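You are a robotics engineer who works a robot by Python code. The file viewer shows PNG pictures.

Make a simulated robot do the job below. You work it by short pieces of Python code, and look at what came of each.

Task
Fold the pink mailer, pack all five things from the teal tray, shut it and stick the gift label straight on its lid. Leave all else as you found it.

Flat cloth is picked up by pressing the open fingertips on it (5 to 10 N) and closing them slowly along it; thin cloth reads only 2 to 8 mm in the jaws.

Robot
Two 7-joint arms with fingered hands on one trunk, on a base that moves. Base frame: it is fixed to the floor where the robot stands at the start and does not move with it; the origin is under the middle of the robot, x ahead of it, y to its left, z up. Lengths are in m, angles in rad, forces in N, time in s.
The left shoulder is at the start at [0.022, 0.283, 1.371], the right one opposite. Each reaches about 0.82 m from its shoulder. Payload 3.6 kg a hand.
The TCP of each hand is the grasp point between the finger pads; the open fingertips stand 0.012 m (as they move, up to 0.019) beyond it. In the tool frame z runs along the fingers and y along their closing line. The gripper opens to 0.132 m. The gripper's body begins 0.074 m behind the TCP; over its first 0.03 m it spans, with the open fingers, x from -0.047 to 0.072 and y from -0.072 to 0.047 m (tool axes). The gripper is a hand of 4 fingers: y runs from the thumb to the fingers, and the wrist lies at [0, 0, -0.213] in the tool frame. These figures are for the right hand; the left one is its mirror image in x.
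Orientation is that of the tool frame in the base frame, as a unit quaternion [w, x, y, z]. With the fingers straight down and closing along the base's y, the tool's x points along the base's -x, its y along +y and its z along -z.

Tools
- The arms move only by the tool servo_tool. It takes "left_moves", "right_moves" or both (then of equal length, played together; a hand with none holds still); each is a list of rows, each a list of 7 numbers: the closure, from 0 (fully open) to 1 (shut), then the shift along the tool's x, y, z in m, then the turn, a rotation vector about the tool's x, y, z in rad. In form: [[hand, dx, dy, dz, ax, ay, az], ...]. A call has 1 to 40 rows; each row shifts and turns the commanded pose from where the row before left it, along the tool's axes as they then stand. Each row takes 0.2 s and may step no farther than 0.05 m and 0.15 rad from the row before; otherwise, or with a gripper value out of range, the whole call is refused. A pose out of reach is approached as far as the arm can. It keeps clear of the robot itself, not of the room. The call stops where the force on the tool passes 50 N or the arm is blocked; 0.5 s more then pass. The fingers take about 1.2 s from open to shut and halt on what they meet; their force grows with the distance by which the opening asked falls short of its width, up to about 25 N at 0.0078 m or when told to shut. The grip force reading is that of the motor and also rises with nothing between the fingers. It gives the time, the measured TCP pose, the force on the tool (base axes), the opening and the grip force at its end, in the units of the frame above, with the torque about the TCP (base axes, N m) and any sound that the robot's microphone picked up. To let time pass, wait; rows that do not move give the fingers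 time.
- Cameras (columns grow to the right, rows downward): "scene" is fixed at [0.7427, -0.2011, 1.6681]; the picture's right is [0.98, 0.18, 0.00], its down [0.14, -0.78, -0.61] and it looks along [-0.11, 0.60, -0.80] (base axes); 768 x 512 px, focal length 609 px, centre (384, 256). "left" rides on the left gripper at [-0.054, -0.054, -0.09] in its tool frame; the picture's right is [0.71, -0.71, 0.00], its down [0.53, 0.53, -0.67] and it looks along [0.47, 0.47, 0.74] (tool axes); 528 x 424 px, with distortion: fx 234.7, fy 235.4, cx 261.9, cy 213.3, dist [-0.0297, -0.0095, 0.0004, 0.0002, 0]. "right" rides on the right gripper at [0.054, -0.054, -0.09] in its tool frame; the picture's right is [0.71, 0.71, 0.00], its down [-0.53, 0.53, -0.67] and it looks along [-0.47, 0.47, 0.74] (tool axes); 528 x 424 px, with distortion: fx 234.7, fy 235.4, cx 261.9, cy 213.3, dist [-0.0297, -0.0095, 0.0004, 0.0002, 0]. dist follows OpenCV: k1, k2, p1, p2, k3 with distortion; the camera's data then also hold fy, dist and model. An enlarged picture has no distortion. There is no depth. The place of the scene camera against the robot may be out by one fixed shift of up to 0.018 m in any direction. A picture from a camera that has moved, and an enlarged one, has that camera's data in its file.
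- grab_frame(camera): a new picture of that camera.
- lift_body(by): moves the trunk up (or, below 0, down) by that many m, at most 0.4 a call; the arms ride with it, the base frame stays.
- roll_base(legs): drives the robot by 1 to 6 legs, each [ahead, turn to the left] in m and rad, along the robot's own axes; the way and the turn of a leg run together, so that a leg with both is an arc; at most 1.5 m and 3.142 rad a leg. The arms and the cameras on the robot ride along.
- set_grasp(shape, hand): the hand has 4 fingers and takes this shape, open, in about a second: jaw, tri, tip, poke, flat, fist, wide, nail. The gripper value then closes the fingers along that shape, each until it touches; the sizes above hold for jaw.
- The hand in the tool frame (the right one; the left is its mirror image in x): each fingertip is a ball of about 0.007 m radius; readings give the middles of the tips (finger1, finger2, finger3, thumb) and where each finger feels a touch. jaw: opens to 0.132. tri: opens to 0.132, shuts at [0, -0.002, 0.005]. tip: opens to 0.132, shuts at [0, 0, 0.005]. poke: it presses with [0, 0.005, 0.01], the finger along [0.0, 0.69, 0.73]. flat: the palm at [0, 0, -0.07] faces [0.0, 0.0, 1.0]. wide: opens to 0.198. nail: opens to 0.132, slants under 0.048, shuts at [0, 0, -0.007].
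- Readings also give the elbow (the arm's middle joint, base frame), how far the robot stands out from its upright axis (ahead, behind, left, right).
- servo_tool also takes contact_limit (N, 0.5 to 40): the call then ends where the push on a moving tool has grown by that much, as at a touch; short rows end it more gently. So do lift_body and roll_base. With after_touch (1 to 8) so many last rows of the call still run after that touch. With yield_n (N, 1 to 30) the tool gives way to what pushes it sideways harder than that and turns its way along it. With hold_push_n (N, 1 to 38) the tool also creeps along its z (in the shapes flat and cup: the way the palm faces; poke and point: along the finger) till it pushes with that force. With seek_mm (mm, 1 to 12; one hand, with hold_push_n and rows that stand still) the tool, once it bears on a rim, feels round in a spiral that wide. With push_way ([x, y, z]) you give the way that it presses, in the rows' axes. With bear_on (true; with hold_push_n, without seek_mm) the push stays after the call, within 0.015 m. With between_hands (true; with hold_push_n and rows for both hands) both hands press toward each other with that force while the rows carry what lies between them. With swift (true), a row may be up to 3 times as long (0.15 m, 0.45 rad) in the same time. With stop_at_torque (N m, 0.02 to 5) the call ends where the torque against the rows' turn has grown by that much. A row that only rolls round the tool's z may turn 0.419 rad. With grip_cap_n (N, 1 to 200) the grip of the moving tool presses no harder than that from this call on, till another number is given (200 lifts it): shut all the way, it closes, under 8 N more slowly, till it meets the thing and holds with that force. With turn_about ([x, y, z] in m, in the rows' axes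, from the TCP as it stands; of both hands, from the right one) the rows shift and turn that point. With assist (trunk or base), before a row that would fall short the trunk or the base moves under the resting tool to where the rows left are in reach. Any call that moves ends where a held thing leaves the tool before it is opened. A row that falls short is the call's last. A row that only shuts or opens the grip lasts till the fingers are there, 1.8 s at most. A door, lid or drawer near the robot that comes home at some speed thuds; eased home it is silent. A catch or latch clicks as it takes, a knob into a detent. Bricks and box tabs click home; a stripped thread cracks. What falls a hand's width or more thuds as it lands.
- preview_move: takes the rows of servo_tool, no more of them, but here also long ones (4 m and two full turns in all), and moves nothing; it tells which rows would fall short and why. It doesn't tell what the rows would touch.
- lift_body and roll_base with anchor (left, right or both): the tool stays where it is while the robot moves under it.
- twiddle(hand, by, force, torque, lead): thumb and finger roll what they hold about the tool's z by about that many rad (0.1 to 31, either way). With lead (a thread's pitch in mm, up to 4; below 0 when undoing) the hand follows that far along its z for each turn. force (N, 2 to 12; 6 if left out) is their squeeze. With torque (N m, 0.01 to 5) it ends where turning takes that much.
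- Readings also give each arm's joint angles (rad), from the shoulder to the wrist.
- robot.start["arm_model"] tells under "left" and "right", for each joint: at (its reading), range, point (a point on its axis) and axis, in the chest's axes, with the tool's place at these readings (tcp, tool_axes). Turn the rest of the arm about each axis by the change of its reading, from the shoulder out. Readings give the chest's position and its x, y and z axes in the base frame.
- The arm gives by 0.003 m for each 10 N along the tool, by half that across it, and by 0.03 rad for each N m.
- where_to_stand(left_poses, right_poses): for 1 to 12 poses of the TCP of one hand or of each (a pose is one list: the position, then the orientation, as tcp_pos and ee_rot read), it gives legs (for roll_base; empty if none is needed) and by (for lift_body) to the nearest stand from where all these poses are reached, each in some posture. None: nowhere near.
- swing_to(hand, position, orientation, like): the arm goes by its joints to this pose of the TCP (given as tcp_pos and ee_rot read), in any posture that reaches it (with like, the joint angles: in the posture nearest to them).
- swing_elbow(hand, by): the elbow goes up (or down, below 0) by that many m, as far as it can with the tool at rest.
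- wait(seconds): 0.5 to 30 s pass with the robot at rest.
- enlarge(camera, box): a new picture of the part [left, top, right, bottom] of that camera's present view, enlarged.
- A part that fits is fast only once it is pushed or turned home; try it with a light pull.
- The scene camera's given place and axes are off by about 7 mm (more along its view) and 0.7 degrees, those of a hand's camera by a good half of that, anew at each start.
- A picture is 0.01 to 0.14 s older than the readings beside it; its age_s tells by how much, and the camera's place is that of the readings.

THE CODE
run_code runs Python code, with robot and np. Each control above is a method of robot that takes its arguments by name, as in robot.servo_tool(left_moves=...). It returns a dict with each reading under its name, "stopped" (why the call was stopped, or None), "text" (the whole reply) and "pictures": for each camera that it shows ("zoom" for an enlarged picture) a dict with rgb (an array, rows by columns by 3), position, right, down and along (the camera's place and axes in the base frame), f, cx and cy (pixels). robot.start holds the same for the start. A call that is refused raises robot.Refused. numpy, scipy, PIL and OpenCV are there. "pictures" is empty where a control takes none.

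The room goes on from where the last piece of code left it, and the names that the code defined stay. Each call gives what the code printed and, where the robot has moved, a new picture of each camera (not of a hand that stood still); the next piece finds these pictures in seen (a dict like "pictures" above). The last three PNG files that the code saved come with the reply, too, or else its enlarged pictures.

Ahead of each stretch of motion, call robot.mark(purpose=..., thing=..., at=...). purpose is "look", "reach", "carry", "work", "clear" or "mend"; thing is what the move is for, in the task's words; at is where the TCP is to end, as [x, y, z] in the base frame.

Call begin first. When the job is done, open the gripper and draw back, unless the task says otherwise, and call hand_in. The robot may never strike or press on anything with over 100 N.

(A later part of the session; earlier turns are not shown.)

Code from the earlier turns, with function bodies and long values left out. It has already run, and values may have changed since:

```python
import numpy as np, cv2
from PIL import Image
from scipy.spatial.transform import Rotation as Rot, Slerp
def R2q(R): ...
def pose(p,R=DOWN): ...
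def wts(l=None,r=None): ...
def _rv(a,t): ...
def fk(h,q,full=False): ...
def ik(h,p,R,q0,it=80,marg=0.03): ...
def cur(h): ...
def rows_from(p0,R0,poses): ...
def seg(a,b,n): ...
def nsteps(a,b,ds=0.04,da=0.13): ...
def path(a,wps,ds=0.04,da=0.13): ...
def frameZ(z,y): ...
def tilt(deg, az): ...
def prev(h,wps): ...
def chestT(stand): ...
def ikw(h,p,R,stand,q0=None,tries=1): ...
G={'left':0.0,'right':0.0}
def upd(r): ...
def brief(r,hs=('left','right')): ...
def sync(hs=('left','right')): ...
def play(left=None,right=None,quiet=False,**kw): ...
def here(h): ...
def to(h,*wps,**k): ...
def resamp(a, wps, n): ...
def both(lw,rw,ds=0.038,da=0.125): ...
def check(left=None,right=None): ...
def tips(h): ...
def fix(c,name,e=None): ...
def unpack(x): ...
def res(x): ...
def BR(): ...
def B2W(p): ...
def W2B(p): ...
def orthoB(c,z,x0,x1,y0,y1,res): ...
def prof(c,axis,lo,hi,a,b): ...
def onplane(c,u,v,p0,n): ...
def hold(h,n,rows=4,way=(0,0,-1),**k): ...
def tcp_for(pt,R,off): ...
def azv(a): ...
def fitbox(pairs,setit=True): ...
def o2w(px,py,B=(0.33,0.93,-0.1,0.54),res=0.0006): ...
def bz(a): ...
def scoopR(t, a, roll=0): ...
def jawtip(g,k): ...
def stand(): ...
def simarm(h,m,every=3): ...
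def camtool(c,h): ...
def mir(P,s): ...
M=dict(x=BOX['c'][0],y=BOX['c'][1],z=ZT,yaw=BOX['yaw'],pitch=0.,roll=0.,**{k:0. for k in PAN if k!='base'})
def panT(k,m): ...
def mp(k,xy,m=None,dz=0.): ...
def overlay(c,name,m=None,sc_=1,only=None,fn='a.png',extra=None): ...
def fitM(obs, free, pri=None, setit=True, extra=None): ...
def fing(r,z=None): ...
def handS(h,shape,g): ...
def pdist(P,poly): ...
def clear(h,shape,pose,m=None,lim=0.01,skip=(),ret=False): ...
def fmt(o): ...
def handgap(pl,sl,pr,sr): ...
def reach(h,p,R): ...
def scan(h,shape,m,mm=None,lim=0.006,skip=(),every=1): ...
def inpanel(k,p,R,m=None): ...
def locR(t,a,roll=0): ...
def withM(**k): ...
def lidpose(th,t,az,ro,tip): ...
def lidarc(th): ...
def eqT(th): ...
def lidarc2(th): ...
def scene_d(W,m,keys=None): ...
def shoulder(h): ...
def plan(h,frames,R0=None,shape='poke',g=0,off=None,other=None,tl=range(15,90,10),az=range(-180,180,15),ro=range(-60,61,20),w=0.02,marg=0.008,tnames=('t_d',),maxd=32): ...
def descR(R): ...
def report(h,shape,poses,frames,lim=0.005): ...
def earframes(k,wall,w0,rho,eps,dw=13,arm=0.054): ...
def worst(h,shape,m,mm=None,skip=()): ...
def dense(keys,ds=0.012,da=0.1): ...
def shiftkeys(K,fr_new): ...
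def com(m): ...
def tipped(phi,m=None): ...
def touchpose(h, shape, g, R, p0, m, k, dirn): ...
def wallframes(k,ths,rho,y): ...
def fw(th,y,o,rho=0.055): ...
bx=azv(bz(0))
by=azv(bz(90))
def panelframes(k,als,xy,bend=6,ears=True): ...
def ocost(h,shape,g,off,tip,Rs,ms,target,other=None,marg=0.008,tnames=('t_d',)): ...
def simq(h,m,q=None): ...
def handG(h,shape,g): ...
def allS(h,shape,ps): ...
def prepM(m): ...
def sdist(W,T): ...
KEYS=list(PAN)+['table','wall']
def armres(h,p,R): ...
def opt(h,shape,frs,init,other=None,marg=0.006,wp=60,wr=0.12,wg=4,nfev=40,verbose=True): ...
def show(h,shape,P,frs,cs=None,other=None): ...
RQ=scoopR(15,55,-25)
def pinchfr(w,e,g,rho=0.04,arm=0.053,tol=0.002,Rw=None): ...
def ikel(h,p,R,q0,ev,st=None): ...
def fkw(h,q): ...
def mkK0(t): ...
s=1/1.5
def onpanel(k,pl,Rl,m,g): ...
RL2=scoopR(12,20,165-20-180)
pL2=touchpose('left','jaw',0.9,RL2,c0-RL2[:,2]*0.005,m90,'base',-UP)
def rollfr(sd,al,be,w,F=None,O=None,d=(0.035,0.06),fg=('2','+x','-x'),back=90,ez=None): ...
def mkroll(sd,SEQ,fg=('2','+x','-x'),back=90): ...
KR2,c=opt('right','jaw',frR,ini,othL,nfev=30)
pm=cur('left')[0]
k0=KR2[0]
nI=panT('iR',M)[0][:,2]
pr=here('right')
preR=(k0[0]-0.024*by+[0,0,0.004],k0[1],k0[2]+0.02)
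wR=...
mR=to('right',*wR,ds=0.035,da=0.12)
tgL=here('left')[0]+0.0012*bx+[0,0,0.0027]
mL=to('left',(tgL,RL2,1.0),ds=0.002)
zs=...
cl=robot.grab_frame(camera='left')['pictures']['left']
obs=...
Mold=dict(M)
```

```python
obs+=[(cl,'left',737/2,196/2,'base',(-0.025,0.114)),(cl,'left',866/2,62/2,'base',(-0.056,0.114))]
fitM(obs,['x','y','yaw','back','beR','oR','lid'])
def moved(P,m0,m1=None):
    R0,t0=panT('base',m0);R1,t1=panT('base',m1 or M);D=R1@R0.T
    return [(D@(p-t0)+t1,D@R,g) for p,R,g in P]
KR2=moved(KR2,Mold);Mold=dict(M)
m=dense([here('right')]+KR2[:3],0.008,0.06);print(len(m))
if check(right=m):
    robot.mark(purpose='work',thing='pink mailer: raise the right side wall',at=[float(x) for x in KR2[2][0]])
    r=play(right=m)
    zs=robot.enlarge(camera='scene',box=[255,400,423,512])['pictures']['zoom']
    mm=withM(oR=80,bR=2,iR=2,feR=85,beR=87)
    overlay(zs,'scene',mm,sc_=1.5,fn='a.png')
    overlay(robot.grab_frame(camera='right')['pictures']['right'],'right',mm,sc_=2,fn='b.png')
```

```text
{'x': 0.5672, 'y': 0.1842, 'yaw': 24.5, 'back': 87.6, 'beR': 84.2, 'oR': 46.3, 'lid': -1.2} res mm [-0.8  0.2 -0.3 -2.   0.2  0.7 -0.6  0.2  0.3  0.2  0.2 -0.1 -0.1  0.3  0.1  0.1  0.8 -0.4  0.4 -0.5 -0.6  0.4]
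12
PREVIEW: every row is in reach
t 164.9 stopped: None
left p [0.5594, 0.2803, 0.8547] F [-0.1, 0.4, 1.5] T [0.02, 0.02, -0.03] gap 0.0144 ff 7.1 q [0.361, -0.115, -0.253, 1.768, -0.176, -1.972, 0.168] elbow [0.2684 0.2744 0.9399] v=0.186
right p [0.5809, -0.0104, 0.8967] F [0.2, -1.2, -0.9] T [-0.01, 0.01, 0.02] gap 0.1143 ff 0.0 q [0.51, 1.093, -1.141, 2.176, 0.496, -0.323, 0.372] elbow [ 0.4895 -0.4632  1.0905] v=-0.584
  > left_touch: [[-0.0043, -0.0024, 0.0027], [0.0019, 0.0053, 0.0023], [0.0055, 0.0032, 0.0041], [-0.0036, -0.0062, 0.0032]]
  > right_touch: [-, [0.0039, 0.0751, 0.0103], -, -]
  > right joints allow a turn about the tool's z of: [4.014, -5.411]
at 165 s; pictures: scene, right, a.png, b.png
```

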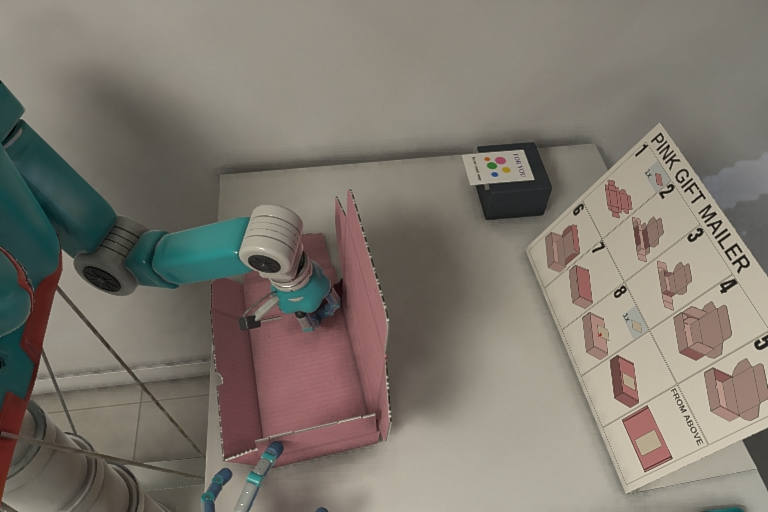

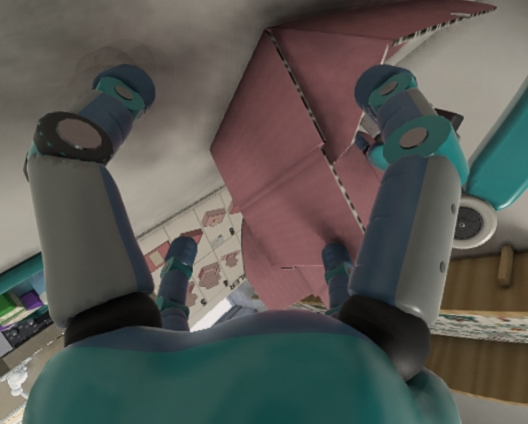

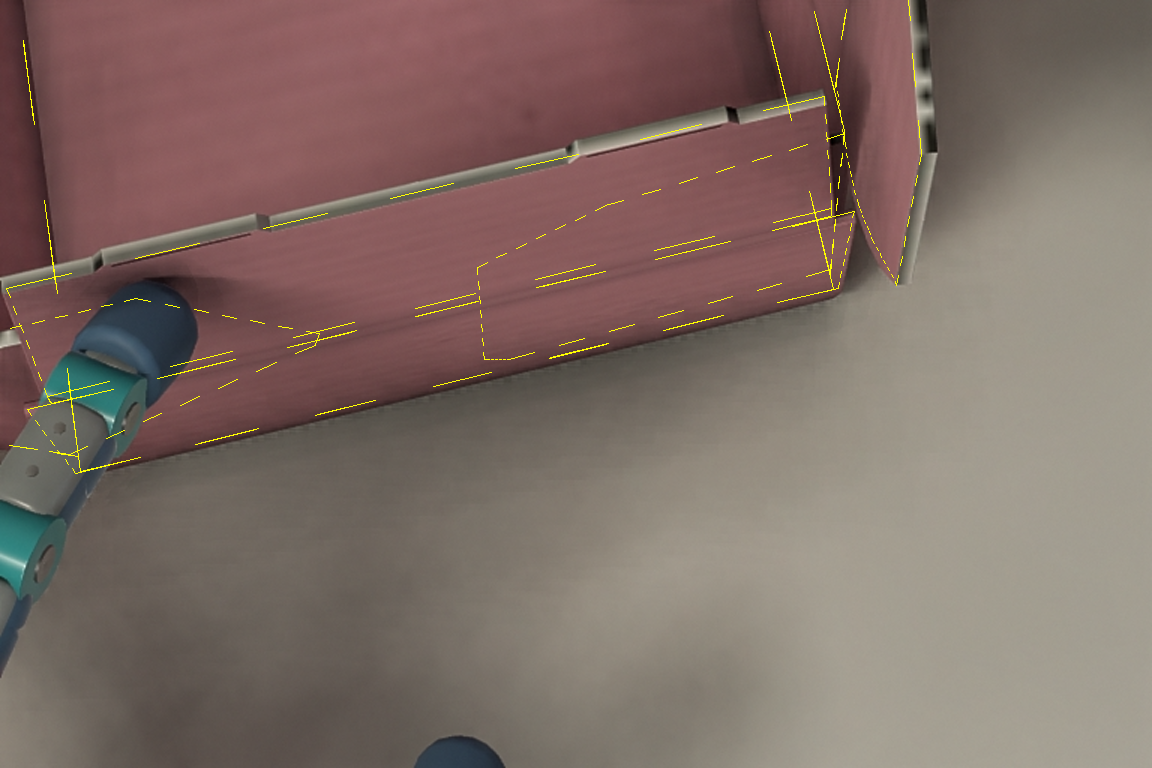

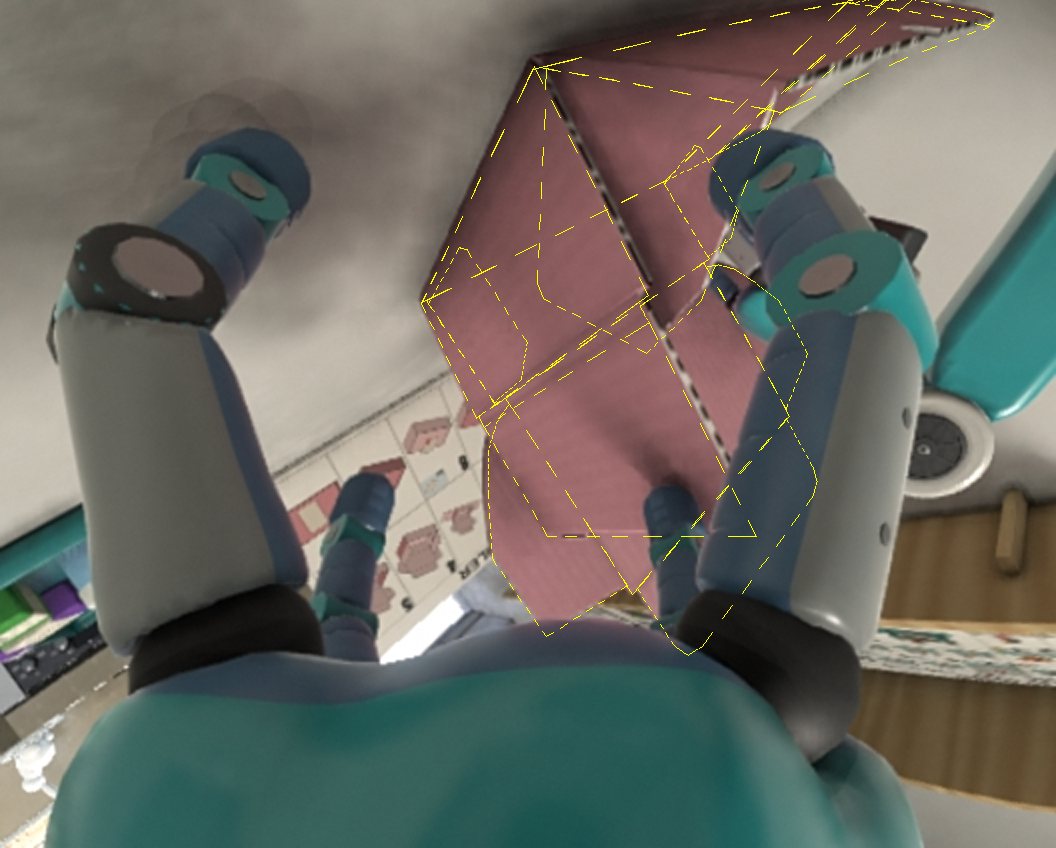

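```python
M.update(oR=80,bR=2,iR=2,feR=85,beR=87)
robot.mark(purpose='work',thing='pink mailer: hold the back wall upright and pin the floor',at=[float(x) for x in pL2])
r=play(left=to('left',(here('left')[0]-0.003*bx-[0,0,0.009],RL2,1.0),ds=0.005),quiet=True)
r=hold('left',25,6)
print(W2B(cur('left')[0]))
zs=robot.enlarge(camera='scene',box=[255,400,423,512])['pictures']['zoom']
overlay(zs,'scene',withM(back=91),sc_=1.5,fn='a.png')
```

```text
t 167.2 stopped: None
left p [0.5584, 0.2773, 0.8443] F [0.1, 1.2, 22.3] T [0.02, -0.01, 0.01] gap 0.016 ff 10.0 q [0.335, -0.113, -0.265, 1.763, -0.183, -1.93, 0.173] elbow [0.2584 0.2696 0.935 ] v=0.184
  > left_touch: [[-0.0048, -0.0024, 0.0048], [0.0021, 0.0044, 0.0027], [0.0061, 0.0028, 0.0051], [-0.0032, -0.0044, 0.0023]]
  > left joints allow a turn about the tool's z of: [4.363, 0.0]
[0.0305 0.0884 0.0228]
at 167 s; pictures: scene, left, a.png
```

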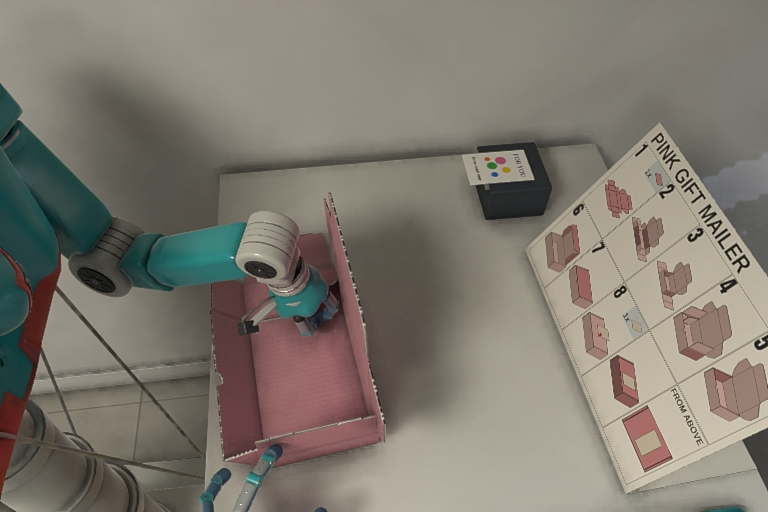

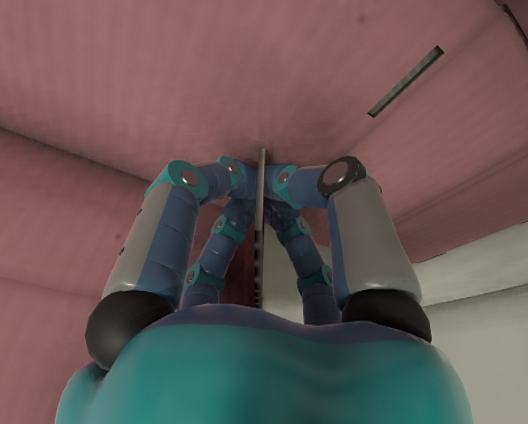

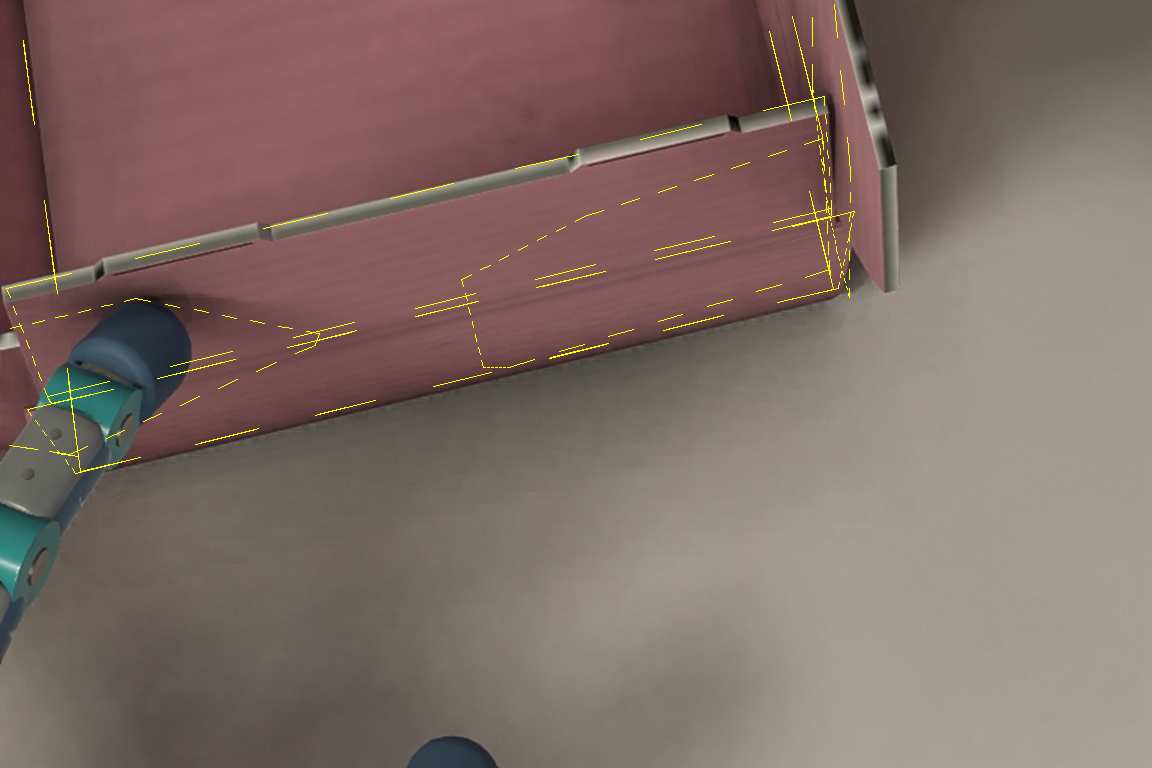

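```python
m=dense([here('right')]+KR2[3:5],0.006,0.05);print(len(m))
robot.mark(purpose='work',thing='pink mailer: roll the right inner wall over the ears',at=[float(x) for x in KR2[-1][0]])
r=play(right=m);print(W2B(cur('right')[0])-W2B(here('right')[0]))
M.update(back=91,flR=-8)
def look(mm,box=[215,380,413,512],h='right'):
    global zs,ch
    zs=robot.enlarge(camera='scene',box=box)['pictures']['zoom'];overlay(zs,'scene',mm,sc_=1.5,fn='a.png')
    ch=robot.grab_frame(camera=h)['pictures'][h];overlay(ch,h,mm,sc_=2,fn='b.png')
look(withM(oR=90,bR=15,iR=15,feR=90,beR=90))
```

```text
7
t 169.1 stopped: None
left p [0.5578, 0.2779, 0.8415] F [-1.3, 1.0, 22.7] T [0.02, 0.0, 0.05] gap 0.016 ff 9.7 q [0.333, -0.113, -0.265, 1.758, -0.183, -1.923, 0.175] elbow [0.2597 0.2734 0.9344] v=0.187
right p [0.5615, 0.0194, 0.9027] F [0.7, -0.9, 1.3] T [0.14, 0.08, -0.11] gap 0.125 ff 0.0 q [0.6, 0.949, -1.159, 2.286, 0.408, -0.773, 0.429] elbow [ 0.5149 -0.4227  1.0711] v=-0.553
  > left_touch: [[-0.0057, -0.0032, 0.0035], [0.0018, 0.0037, 0.0029], [0.007, 0.0027, 0.0052], [-0.0021, -0.0049, 0.0016]]
  > right_touch: [-, [0.0039, 0.0773, 0.0097], -, -]
  > right joints allow a turn about the tool's z of: [4.014, -5.236]
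[ 0.0017 -0.0002  0.0016]
at 169 s; pictures: scene, right, left, a.png, b.png
```

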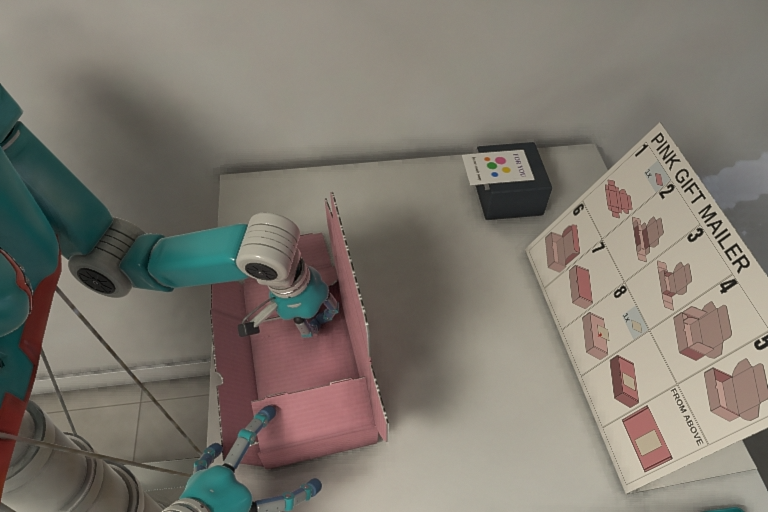

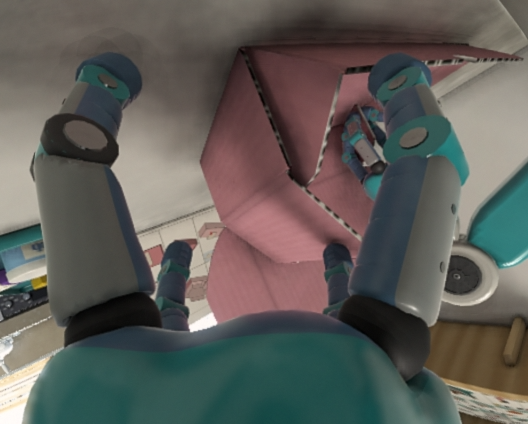

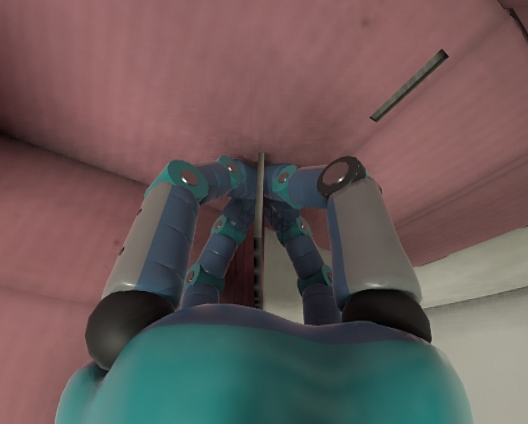

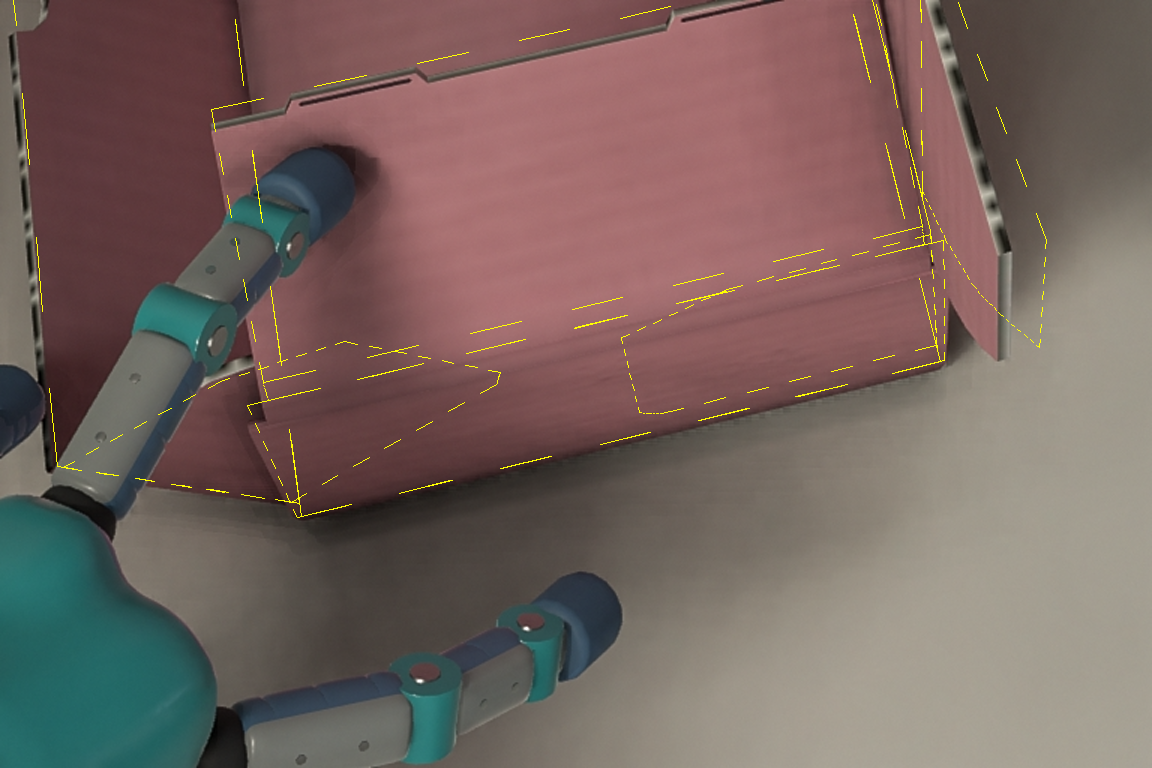

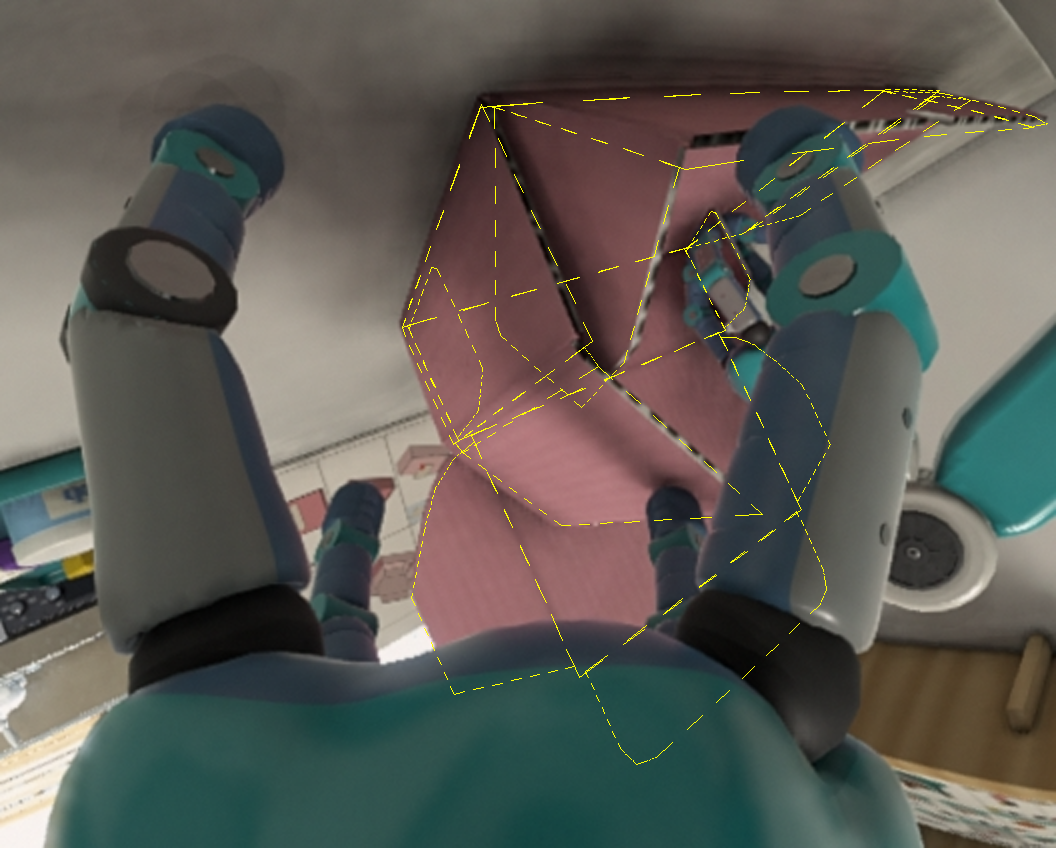

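```python
M.update(flR=-1)
m=dense([here('right')]+KR2[5:9],0.005,0.04);print(len(m))
r=play(right=m);print(W2B(cur('right')[0])-W2B(here('right')[0]))
look(withM(oR=90,bR=44,iR=44,feR=90,beR=90,front=86))
```

```text
13
t 172.1 stopped: None
left p [0.5567, 0.2795, 0.8341] F [-1.3, 4.6, 23.3] T [0.01, 0.08, 0.07] gap 0.0163 ff 9.8 q [0.325, -0.11, -0.265, 1.738, -0.185, -1.897, 0.178] elbow [0.2552 0.2709 0.9351] v=0.186
right p [0.564, 0.0561, 0.8887] F [-0.4, -3.9, 6.3] T [0.25, -0.03, 0.03] gap 0.0645 ff 0.2 q [0.696, 0.721, -1.147, 2.183, 0.499, -1.107, 0.466] elbow [ 0.5336 -0.3523  1.0459] v=-0.491
  > left_touch: [[-0.0052, -0.0017, 0.0019], [0.0024, 0.0033, 0.0002], [0.0075, 0.0033, 0.0063], [-0.0031, -0.0049, 0.0037]]
  > right_touch: [[0.0363, 0.0036, 0.0068], [0.0023, 0.0412, 0.0105], -, -]
  > right joints allow a turn about the tool's z of: [3.142, -5.411]
[-0.0018 -0.0019  0.0046]
at 172 s; pictures: scene, right, left, a.png, b.png
```

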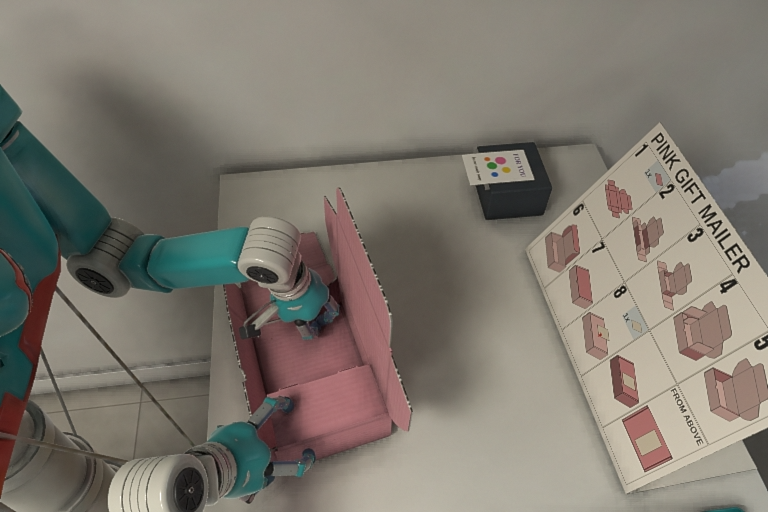

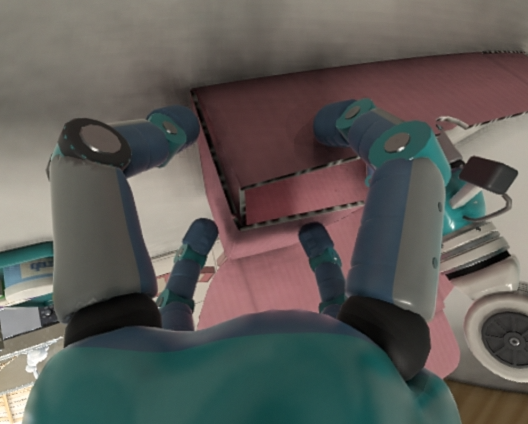

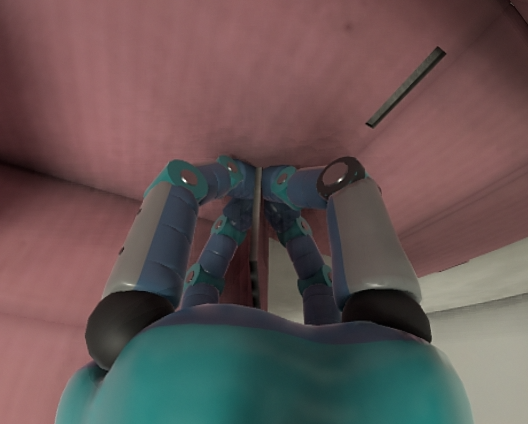

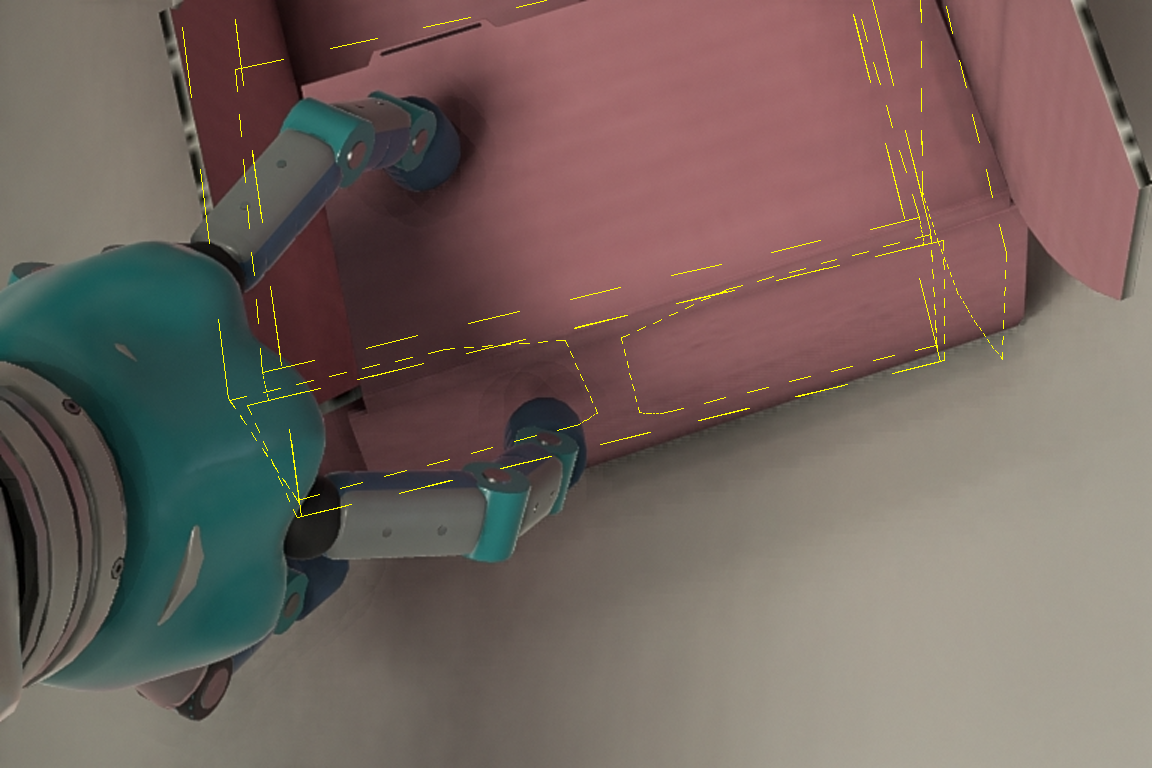

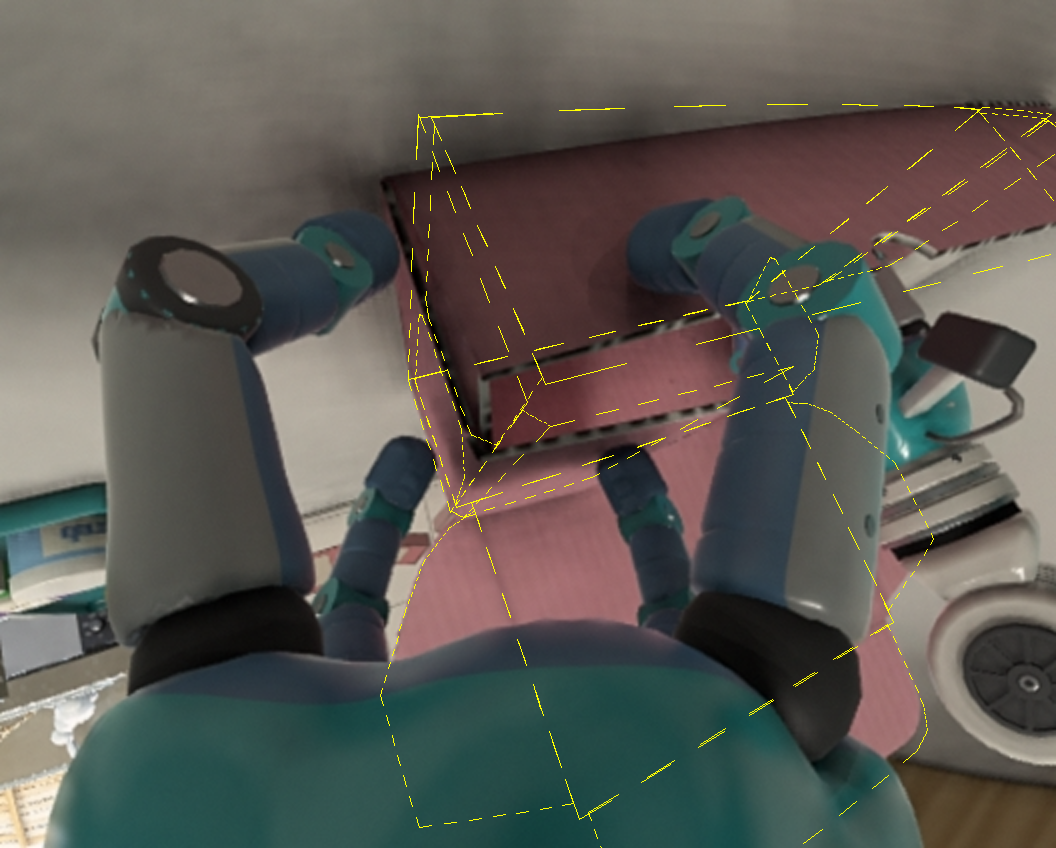

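```python
cl=robot.grab_frame(camera='left')['pictures']['left'];cs=robot.grab_frame(camera='scene')['pictures']['scene'];cr=ch
Image.fromarray(cv2.resize(cs['rgb'][160:512,180:460],None,fx=3,fy=3,interpolation=cv2.INTER_CUBIC)).save('c.png')
obs=[(zs,'scene',1022*s,322*s,'base',(0.0775,-0.1215)),(zs,'scene',1026*s,209*s,'oR',(0.0775,-0.1934)),(zs,'scene',350*s,413*s,'oR',(-0.0775,-0.1934)),(zs,'scene',302*s,87*s,'iR',(-0.07,-0.2707)),
 (zs,'scene',1121*s,297*s,'flR',(0.2155,-0.1735)),(zs,'scene',1140*s,186*s,'flR',(0.27,-0.1735)),(zs,'scene',172*s,10*s,'front',(-0.1485,-0.011)),
 (cr,'right',386/2,180/2,'base',(-0.0775,-0.1215)),(cr,'right',484/2,378/2,'front',(-0.1485,-0.117)),
 (cl,'left',370,124,'base',(-0.025,0.114)),(cl,'left',442,49,'base',(-0.056,0.114))]
M.update(oR=88,bR=40,iR=40,feR=90,beR=90,front=70,yaw=29)
fitM(obs,['x','y','yaw','back','oR','bR','iR','front','lid'],extra=lambda m:[(m['bR']-m['iR'])/30,m['lid']/3,(inpanel('beL',*cur('left'),m)[0][2]+0.001)*500])
overlay(zs,'scene',sc_=1.5,fn='a.png');overlay(cr,'right',sc_=2,fn='b.png')
print(np.round([W2B(t) for t in tips('right')],4))
```

```text
{'x': 0.5774, 'y': 0.1879, 'yaw': 29.0, 'back': 89.8, 'oR': 88.5, 'bR': 43.6, 'iR': 45.5, 'front': 73.3, 'lid': -0.9} res mm [-0.4  0.3  0.1 -1.4 -0.5  1.5  0.5 -0.2  0.5  0.6 -0.1  0.5 -1.9 -0.9 -0.1  1.7  2.2  2.2  0.4 -0.4 -0.3  0.1]
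[[-0.1018 -0.0789  0.0576]
 [-0.0542 -0.0821  0.0902]
 [-0.0484 -0.1319  0.0681]
 [-0.091  -0.1302  0.0412]]
at 172 s; pictures: c.png, a.png, b.png
```

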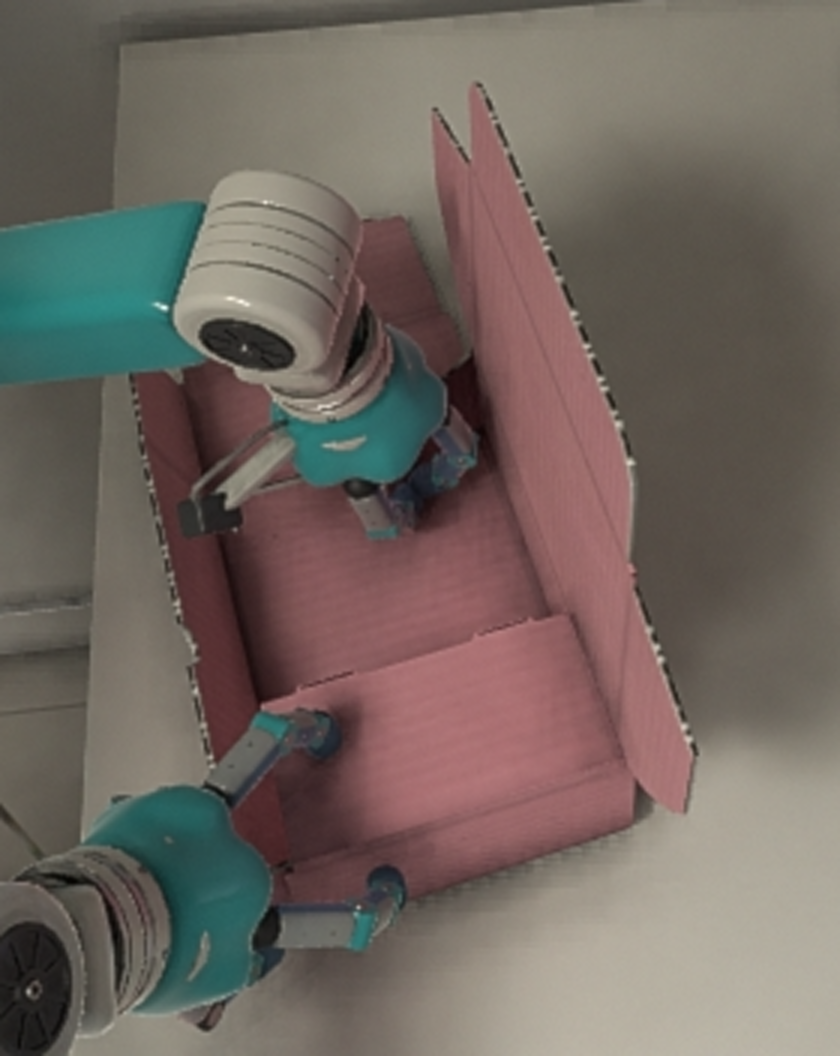

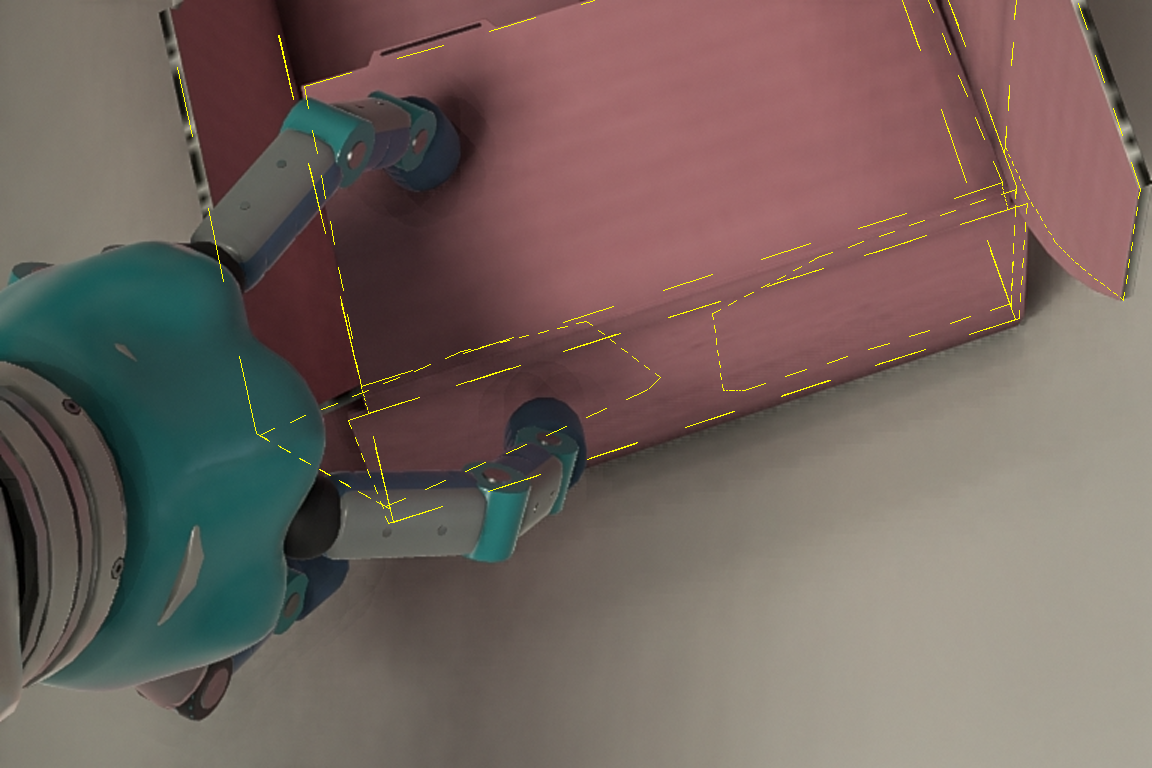

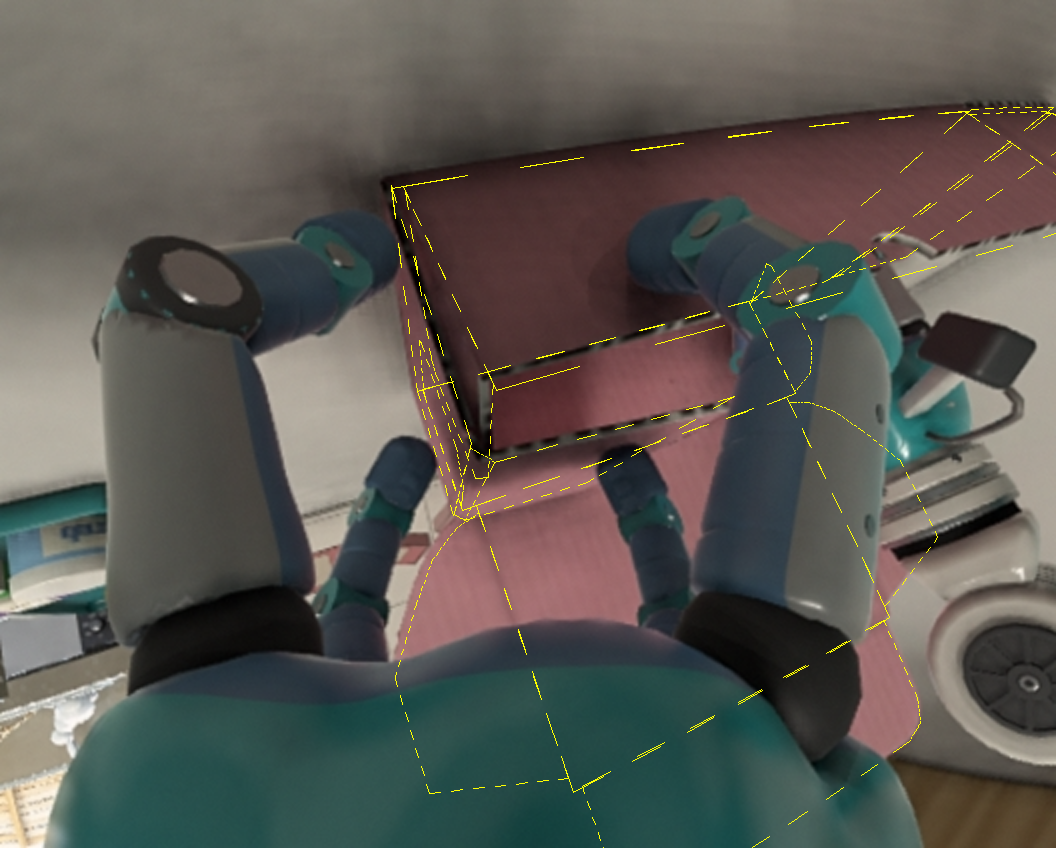

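```python
M.update(beL=116)
othL=('left','jaw',(cur('left')[0],cur('left')[1],0.9))
SEQ=[(89,101,80,(0,0),(0,0.002)),(89,116,85,(0,0),(0,0)),(89,134,86,(0,0.001),(0,0)),(88,154,86,(0,0.004),(0,0)),(89,174,86,(0,0.008),(0,0))]
frR=[]
for q in SEQ:
    dmin=np.interp(q[1],[100,134],[0.031,0.028]);f=rollfr('R',*q,d=(dmin,0.06))
    f['touch']=[t if t[1]!='front' else (t[0],t[1],t[2],(-0.138,-0.103),(-0.110,0.1),t[5]) for t in f['touch']]
    f['touch']=[t if t[1][0]!='i' else (t[0],t[1],t[2],(-0.058,t[3][1]),(-0.054,t[4][1])) for t in f['touch']]
    frR.append(f)
pc=(cur('right')[0],cur('right')[1],G['right'])
f0=dict(m=dict(M),ignore=KEYS,fn=lambda ps,W,f:list((ps[0]-pc[0])*5000)+list(Rot.from_matrix(ps[1]@pc[1].T).as_rotvec()*500)+[(ps[2]-pc[2])*500])
KRm=moved(KR2,Mold);Mold=dict(M)
KR3,c=opt('right','jaw',[f0]+frR,[pc,KRm[9],KRm[9],KRm[10],KRm[11],KRm[12]],othL,nfev=40);print(c)
```

```text
0 c0.0 (40, 36, 12) [-0.076 -0.109  0.067] g0.36  |  (np.float64(0.102), 'cam', '2_d')
1 c0.0 (43, 32, 17) [-0.073 -0.108  0.061] g0.55  2@iR(-54,-232,-11) +x@front(-130,-80,-11) -x@oR(-45,-186,-11) | 2_d/iR:0 +x_d/front:0 -x_d/oR:1 t_d/oR:3 t_d/feR:3 (np.float64(0.108), 'cam', '2_d')
2 c0.2 (44, 26, 23) [-0.071 -0.109  0.055] g0.59  2@iR(-53,-229,-11) +x@front(-120,-83,-11) -x@oR(-45,-182,-11) | -x_d/oR:-0 2_d/iR:0 +x_d/front:0 t_d/oR:0 t_d/feR:3 t_d/front:4 (np.float64(0.108), 'cam', '2_d')
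3 c0.0 (41, 29, 21) [-0.071 -0.111  0.048] g0.63  2@iR(-54,-228,-11) +x@front(-114,-87,-12) -x@oR(-46,-172,-11) | -x_d/oR:-0 2_d/iR:-0 t_d/oR:1 +x_d/front:1 t_d/feR:4 (np.float64(0.111), 'cam', '2_m')
4 c0.0 (37, 37, 13) [-0.072 -0.114  0.042] g0.68  2@iR(-56,-228,-11) +x@front(-111,-93,-12) -x@oR(-49,-163,-11) | -x_d/oR:0 2_d/iR:0 +x_d/front:1 t_d/oR:2 (np.float64(0.118), 'cam', '2_m')
5 c0.4 (34, 46, 4) [-0.073 -0.118  0.037] g0.76  2@iR(-59,-228,-11) +x@front(-110,-101,-10) -x@oR(-53,-155,-11) | +x_d/front:-0 -x_d/oR:0 2_d/iR:0 t_d/oR:2 2_m/iR:3 (np.float64(0.126), 'cam', '2_m')
4.250836301057106
at 172 s; pictures: none, as the robot has not moved
```

```python
r=hold('left',28,2,grip_cap_n=18)
off=(here('right')[0]-pc[0])*0.7
m=dense([here('right')]+[(k[0]+off,k[1],k[2]) for k in KR3[1:3]],0.003,0.03);print(len(m))
r=play(right=m,grip_cap_n=15);print(W2B(cur('right')[0])-W2B(here('right')[0]))
look(withM(oR=89,bR=58,iR=58,front=85))
print(np.round([W2B(t) for t in tips('right')],4))
```

```text
t 173.1 stopped: None
left p [0.5568, 0.2794, 0.8337] F [-2.4, 5.8, 28.3] T [0.07, 0.0, 0.16] gap 0.0165 ff 18.8 q [0.321, -0.112, -0.269, 1.74, -0.188, -1.895, 0.182] elbow [0.2552 0.2709 0.9351] v=0.186
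  > left_touch: [[-0.0046, -0.002, 0.0022], [0.002, 0.0038, 0.0043], [0.0074, 0.0047, 0.0073], [-0.002, -0.004, 0.0022]]
  > right_touch: [-, [0.0026, 0.0521, 0.0116], -, -]
  > left joints allow a turn about the tool's z of: [4.363, 0.0]
7
t 175.0 stopped: None
left p [0.5567, 0.2794, 0.8337] F [0.5, 5.6, 27.0] T [0.06, 0.02, 0.19] gap 0.0165 ff 17.5 q [0.323, -0.112, -0.269, 1.738, -0.188, -1.892, 0.182] elbow [0.2552 0.2709 0.9351] v=0.186
right p [0.5667, 0.0606, 0.8791] F [-4.3, -2.2, 8.9] T [0.43, 0.04, 0.14] gap 0.0727 ff 5.8 q [0.621, 0.679, -1.183, 2.185, 0.23, -1.122, 0.49] elbow [ 0.5177 -0.3505  1.0229] v=-0.484
  > left_touch: [[-0.0047, -0.0021, 0.0022], [0.0017, 0.0035, 0.0044], [0.0069, 0.0047, 0.0075], [-0.0016, -0.0037, 0.0024]]
  > right_touch: [[0.0383, 0.003, 0.0084], [0.0029, 0.0508, 0.0106], -, -]
  > right joints allow a turn about the tool's z of: [2.793, -5.411]
[-0.0017  0.0015  0.0057]
[[-0.0956 -0.0756  0.0424]
 [-0.0477 -0.0731  0.0865]
 [-0.043  -0.1307  0.0646]
 [-0.0847 -0.1312  0.0262]]
at 176 s; pictures: scene, right, a.png, b.png
```

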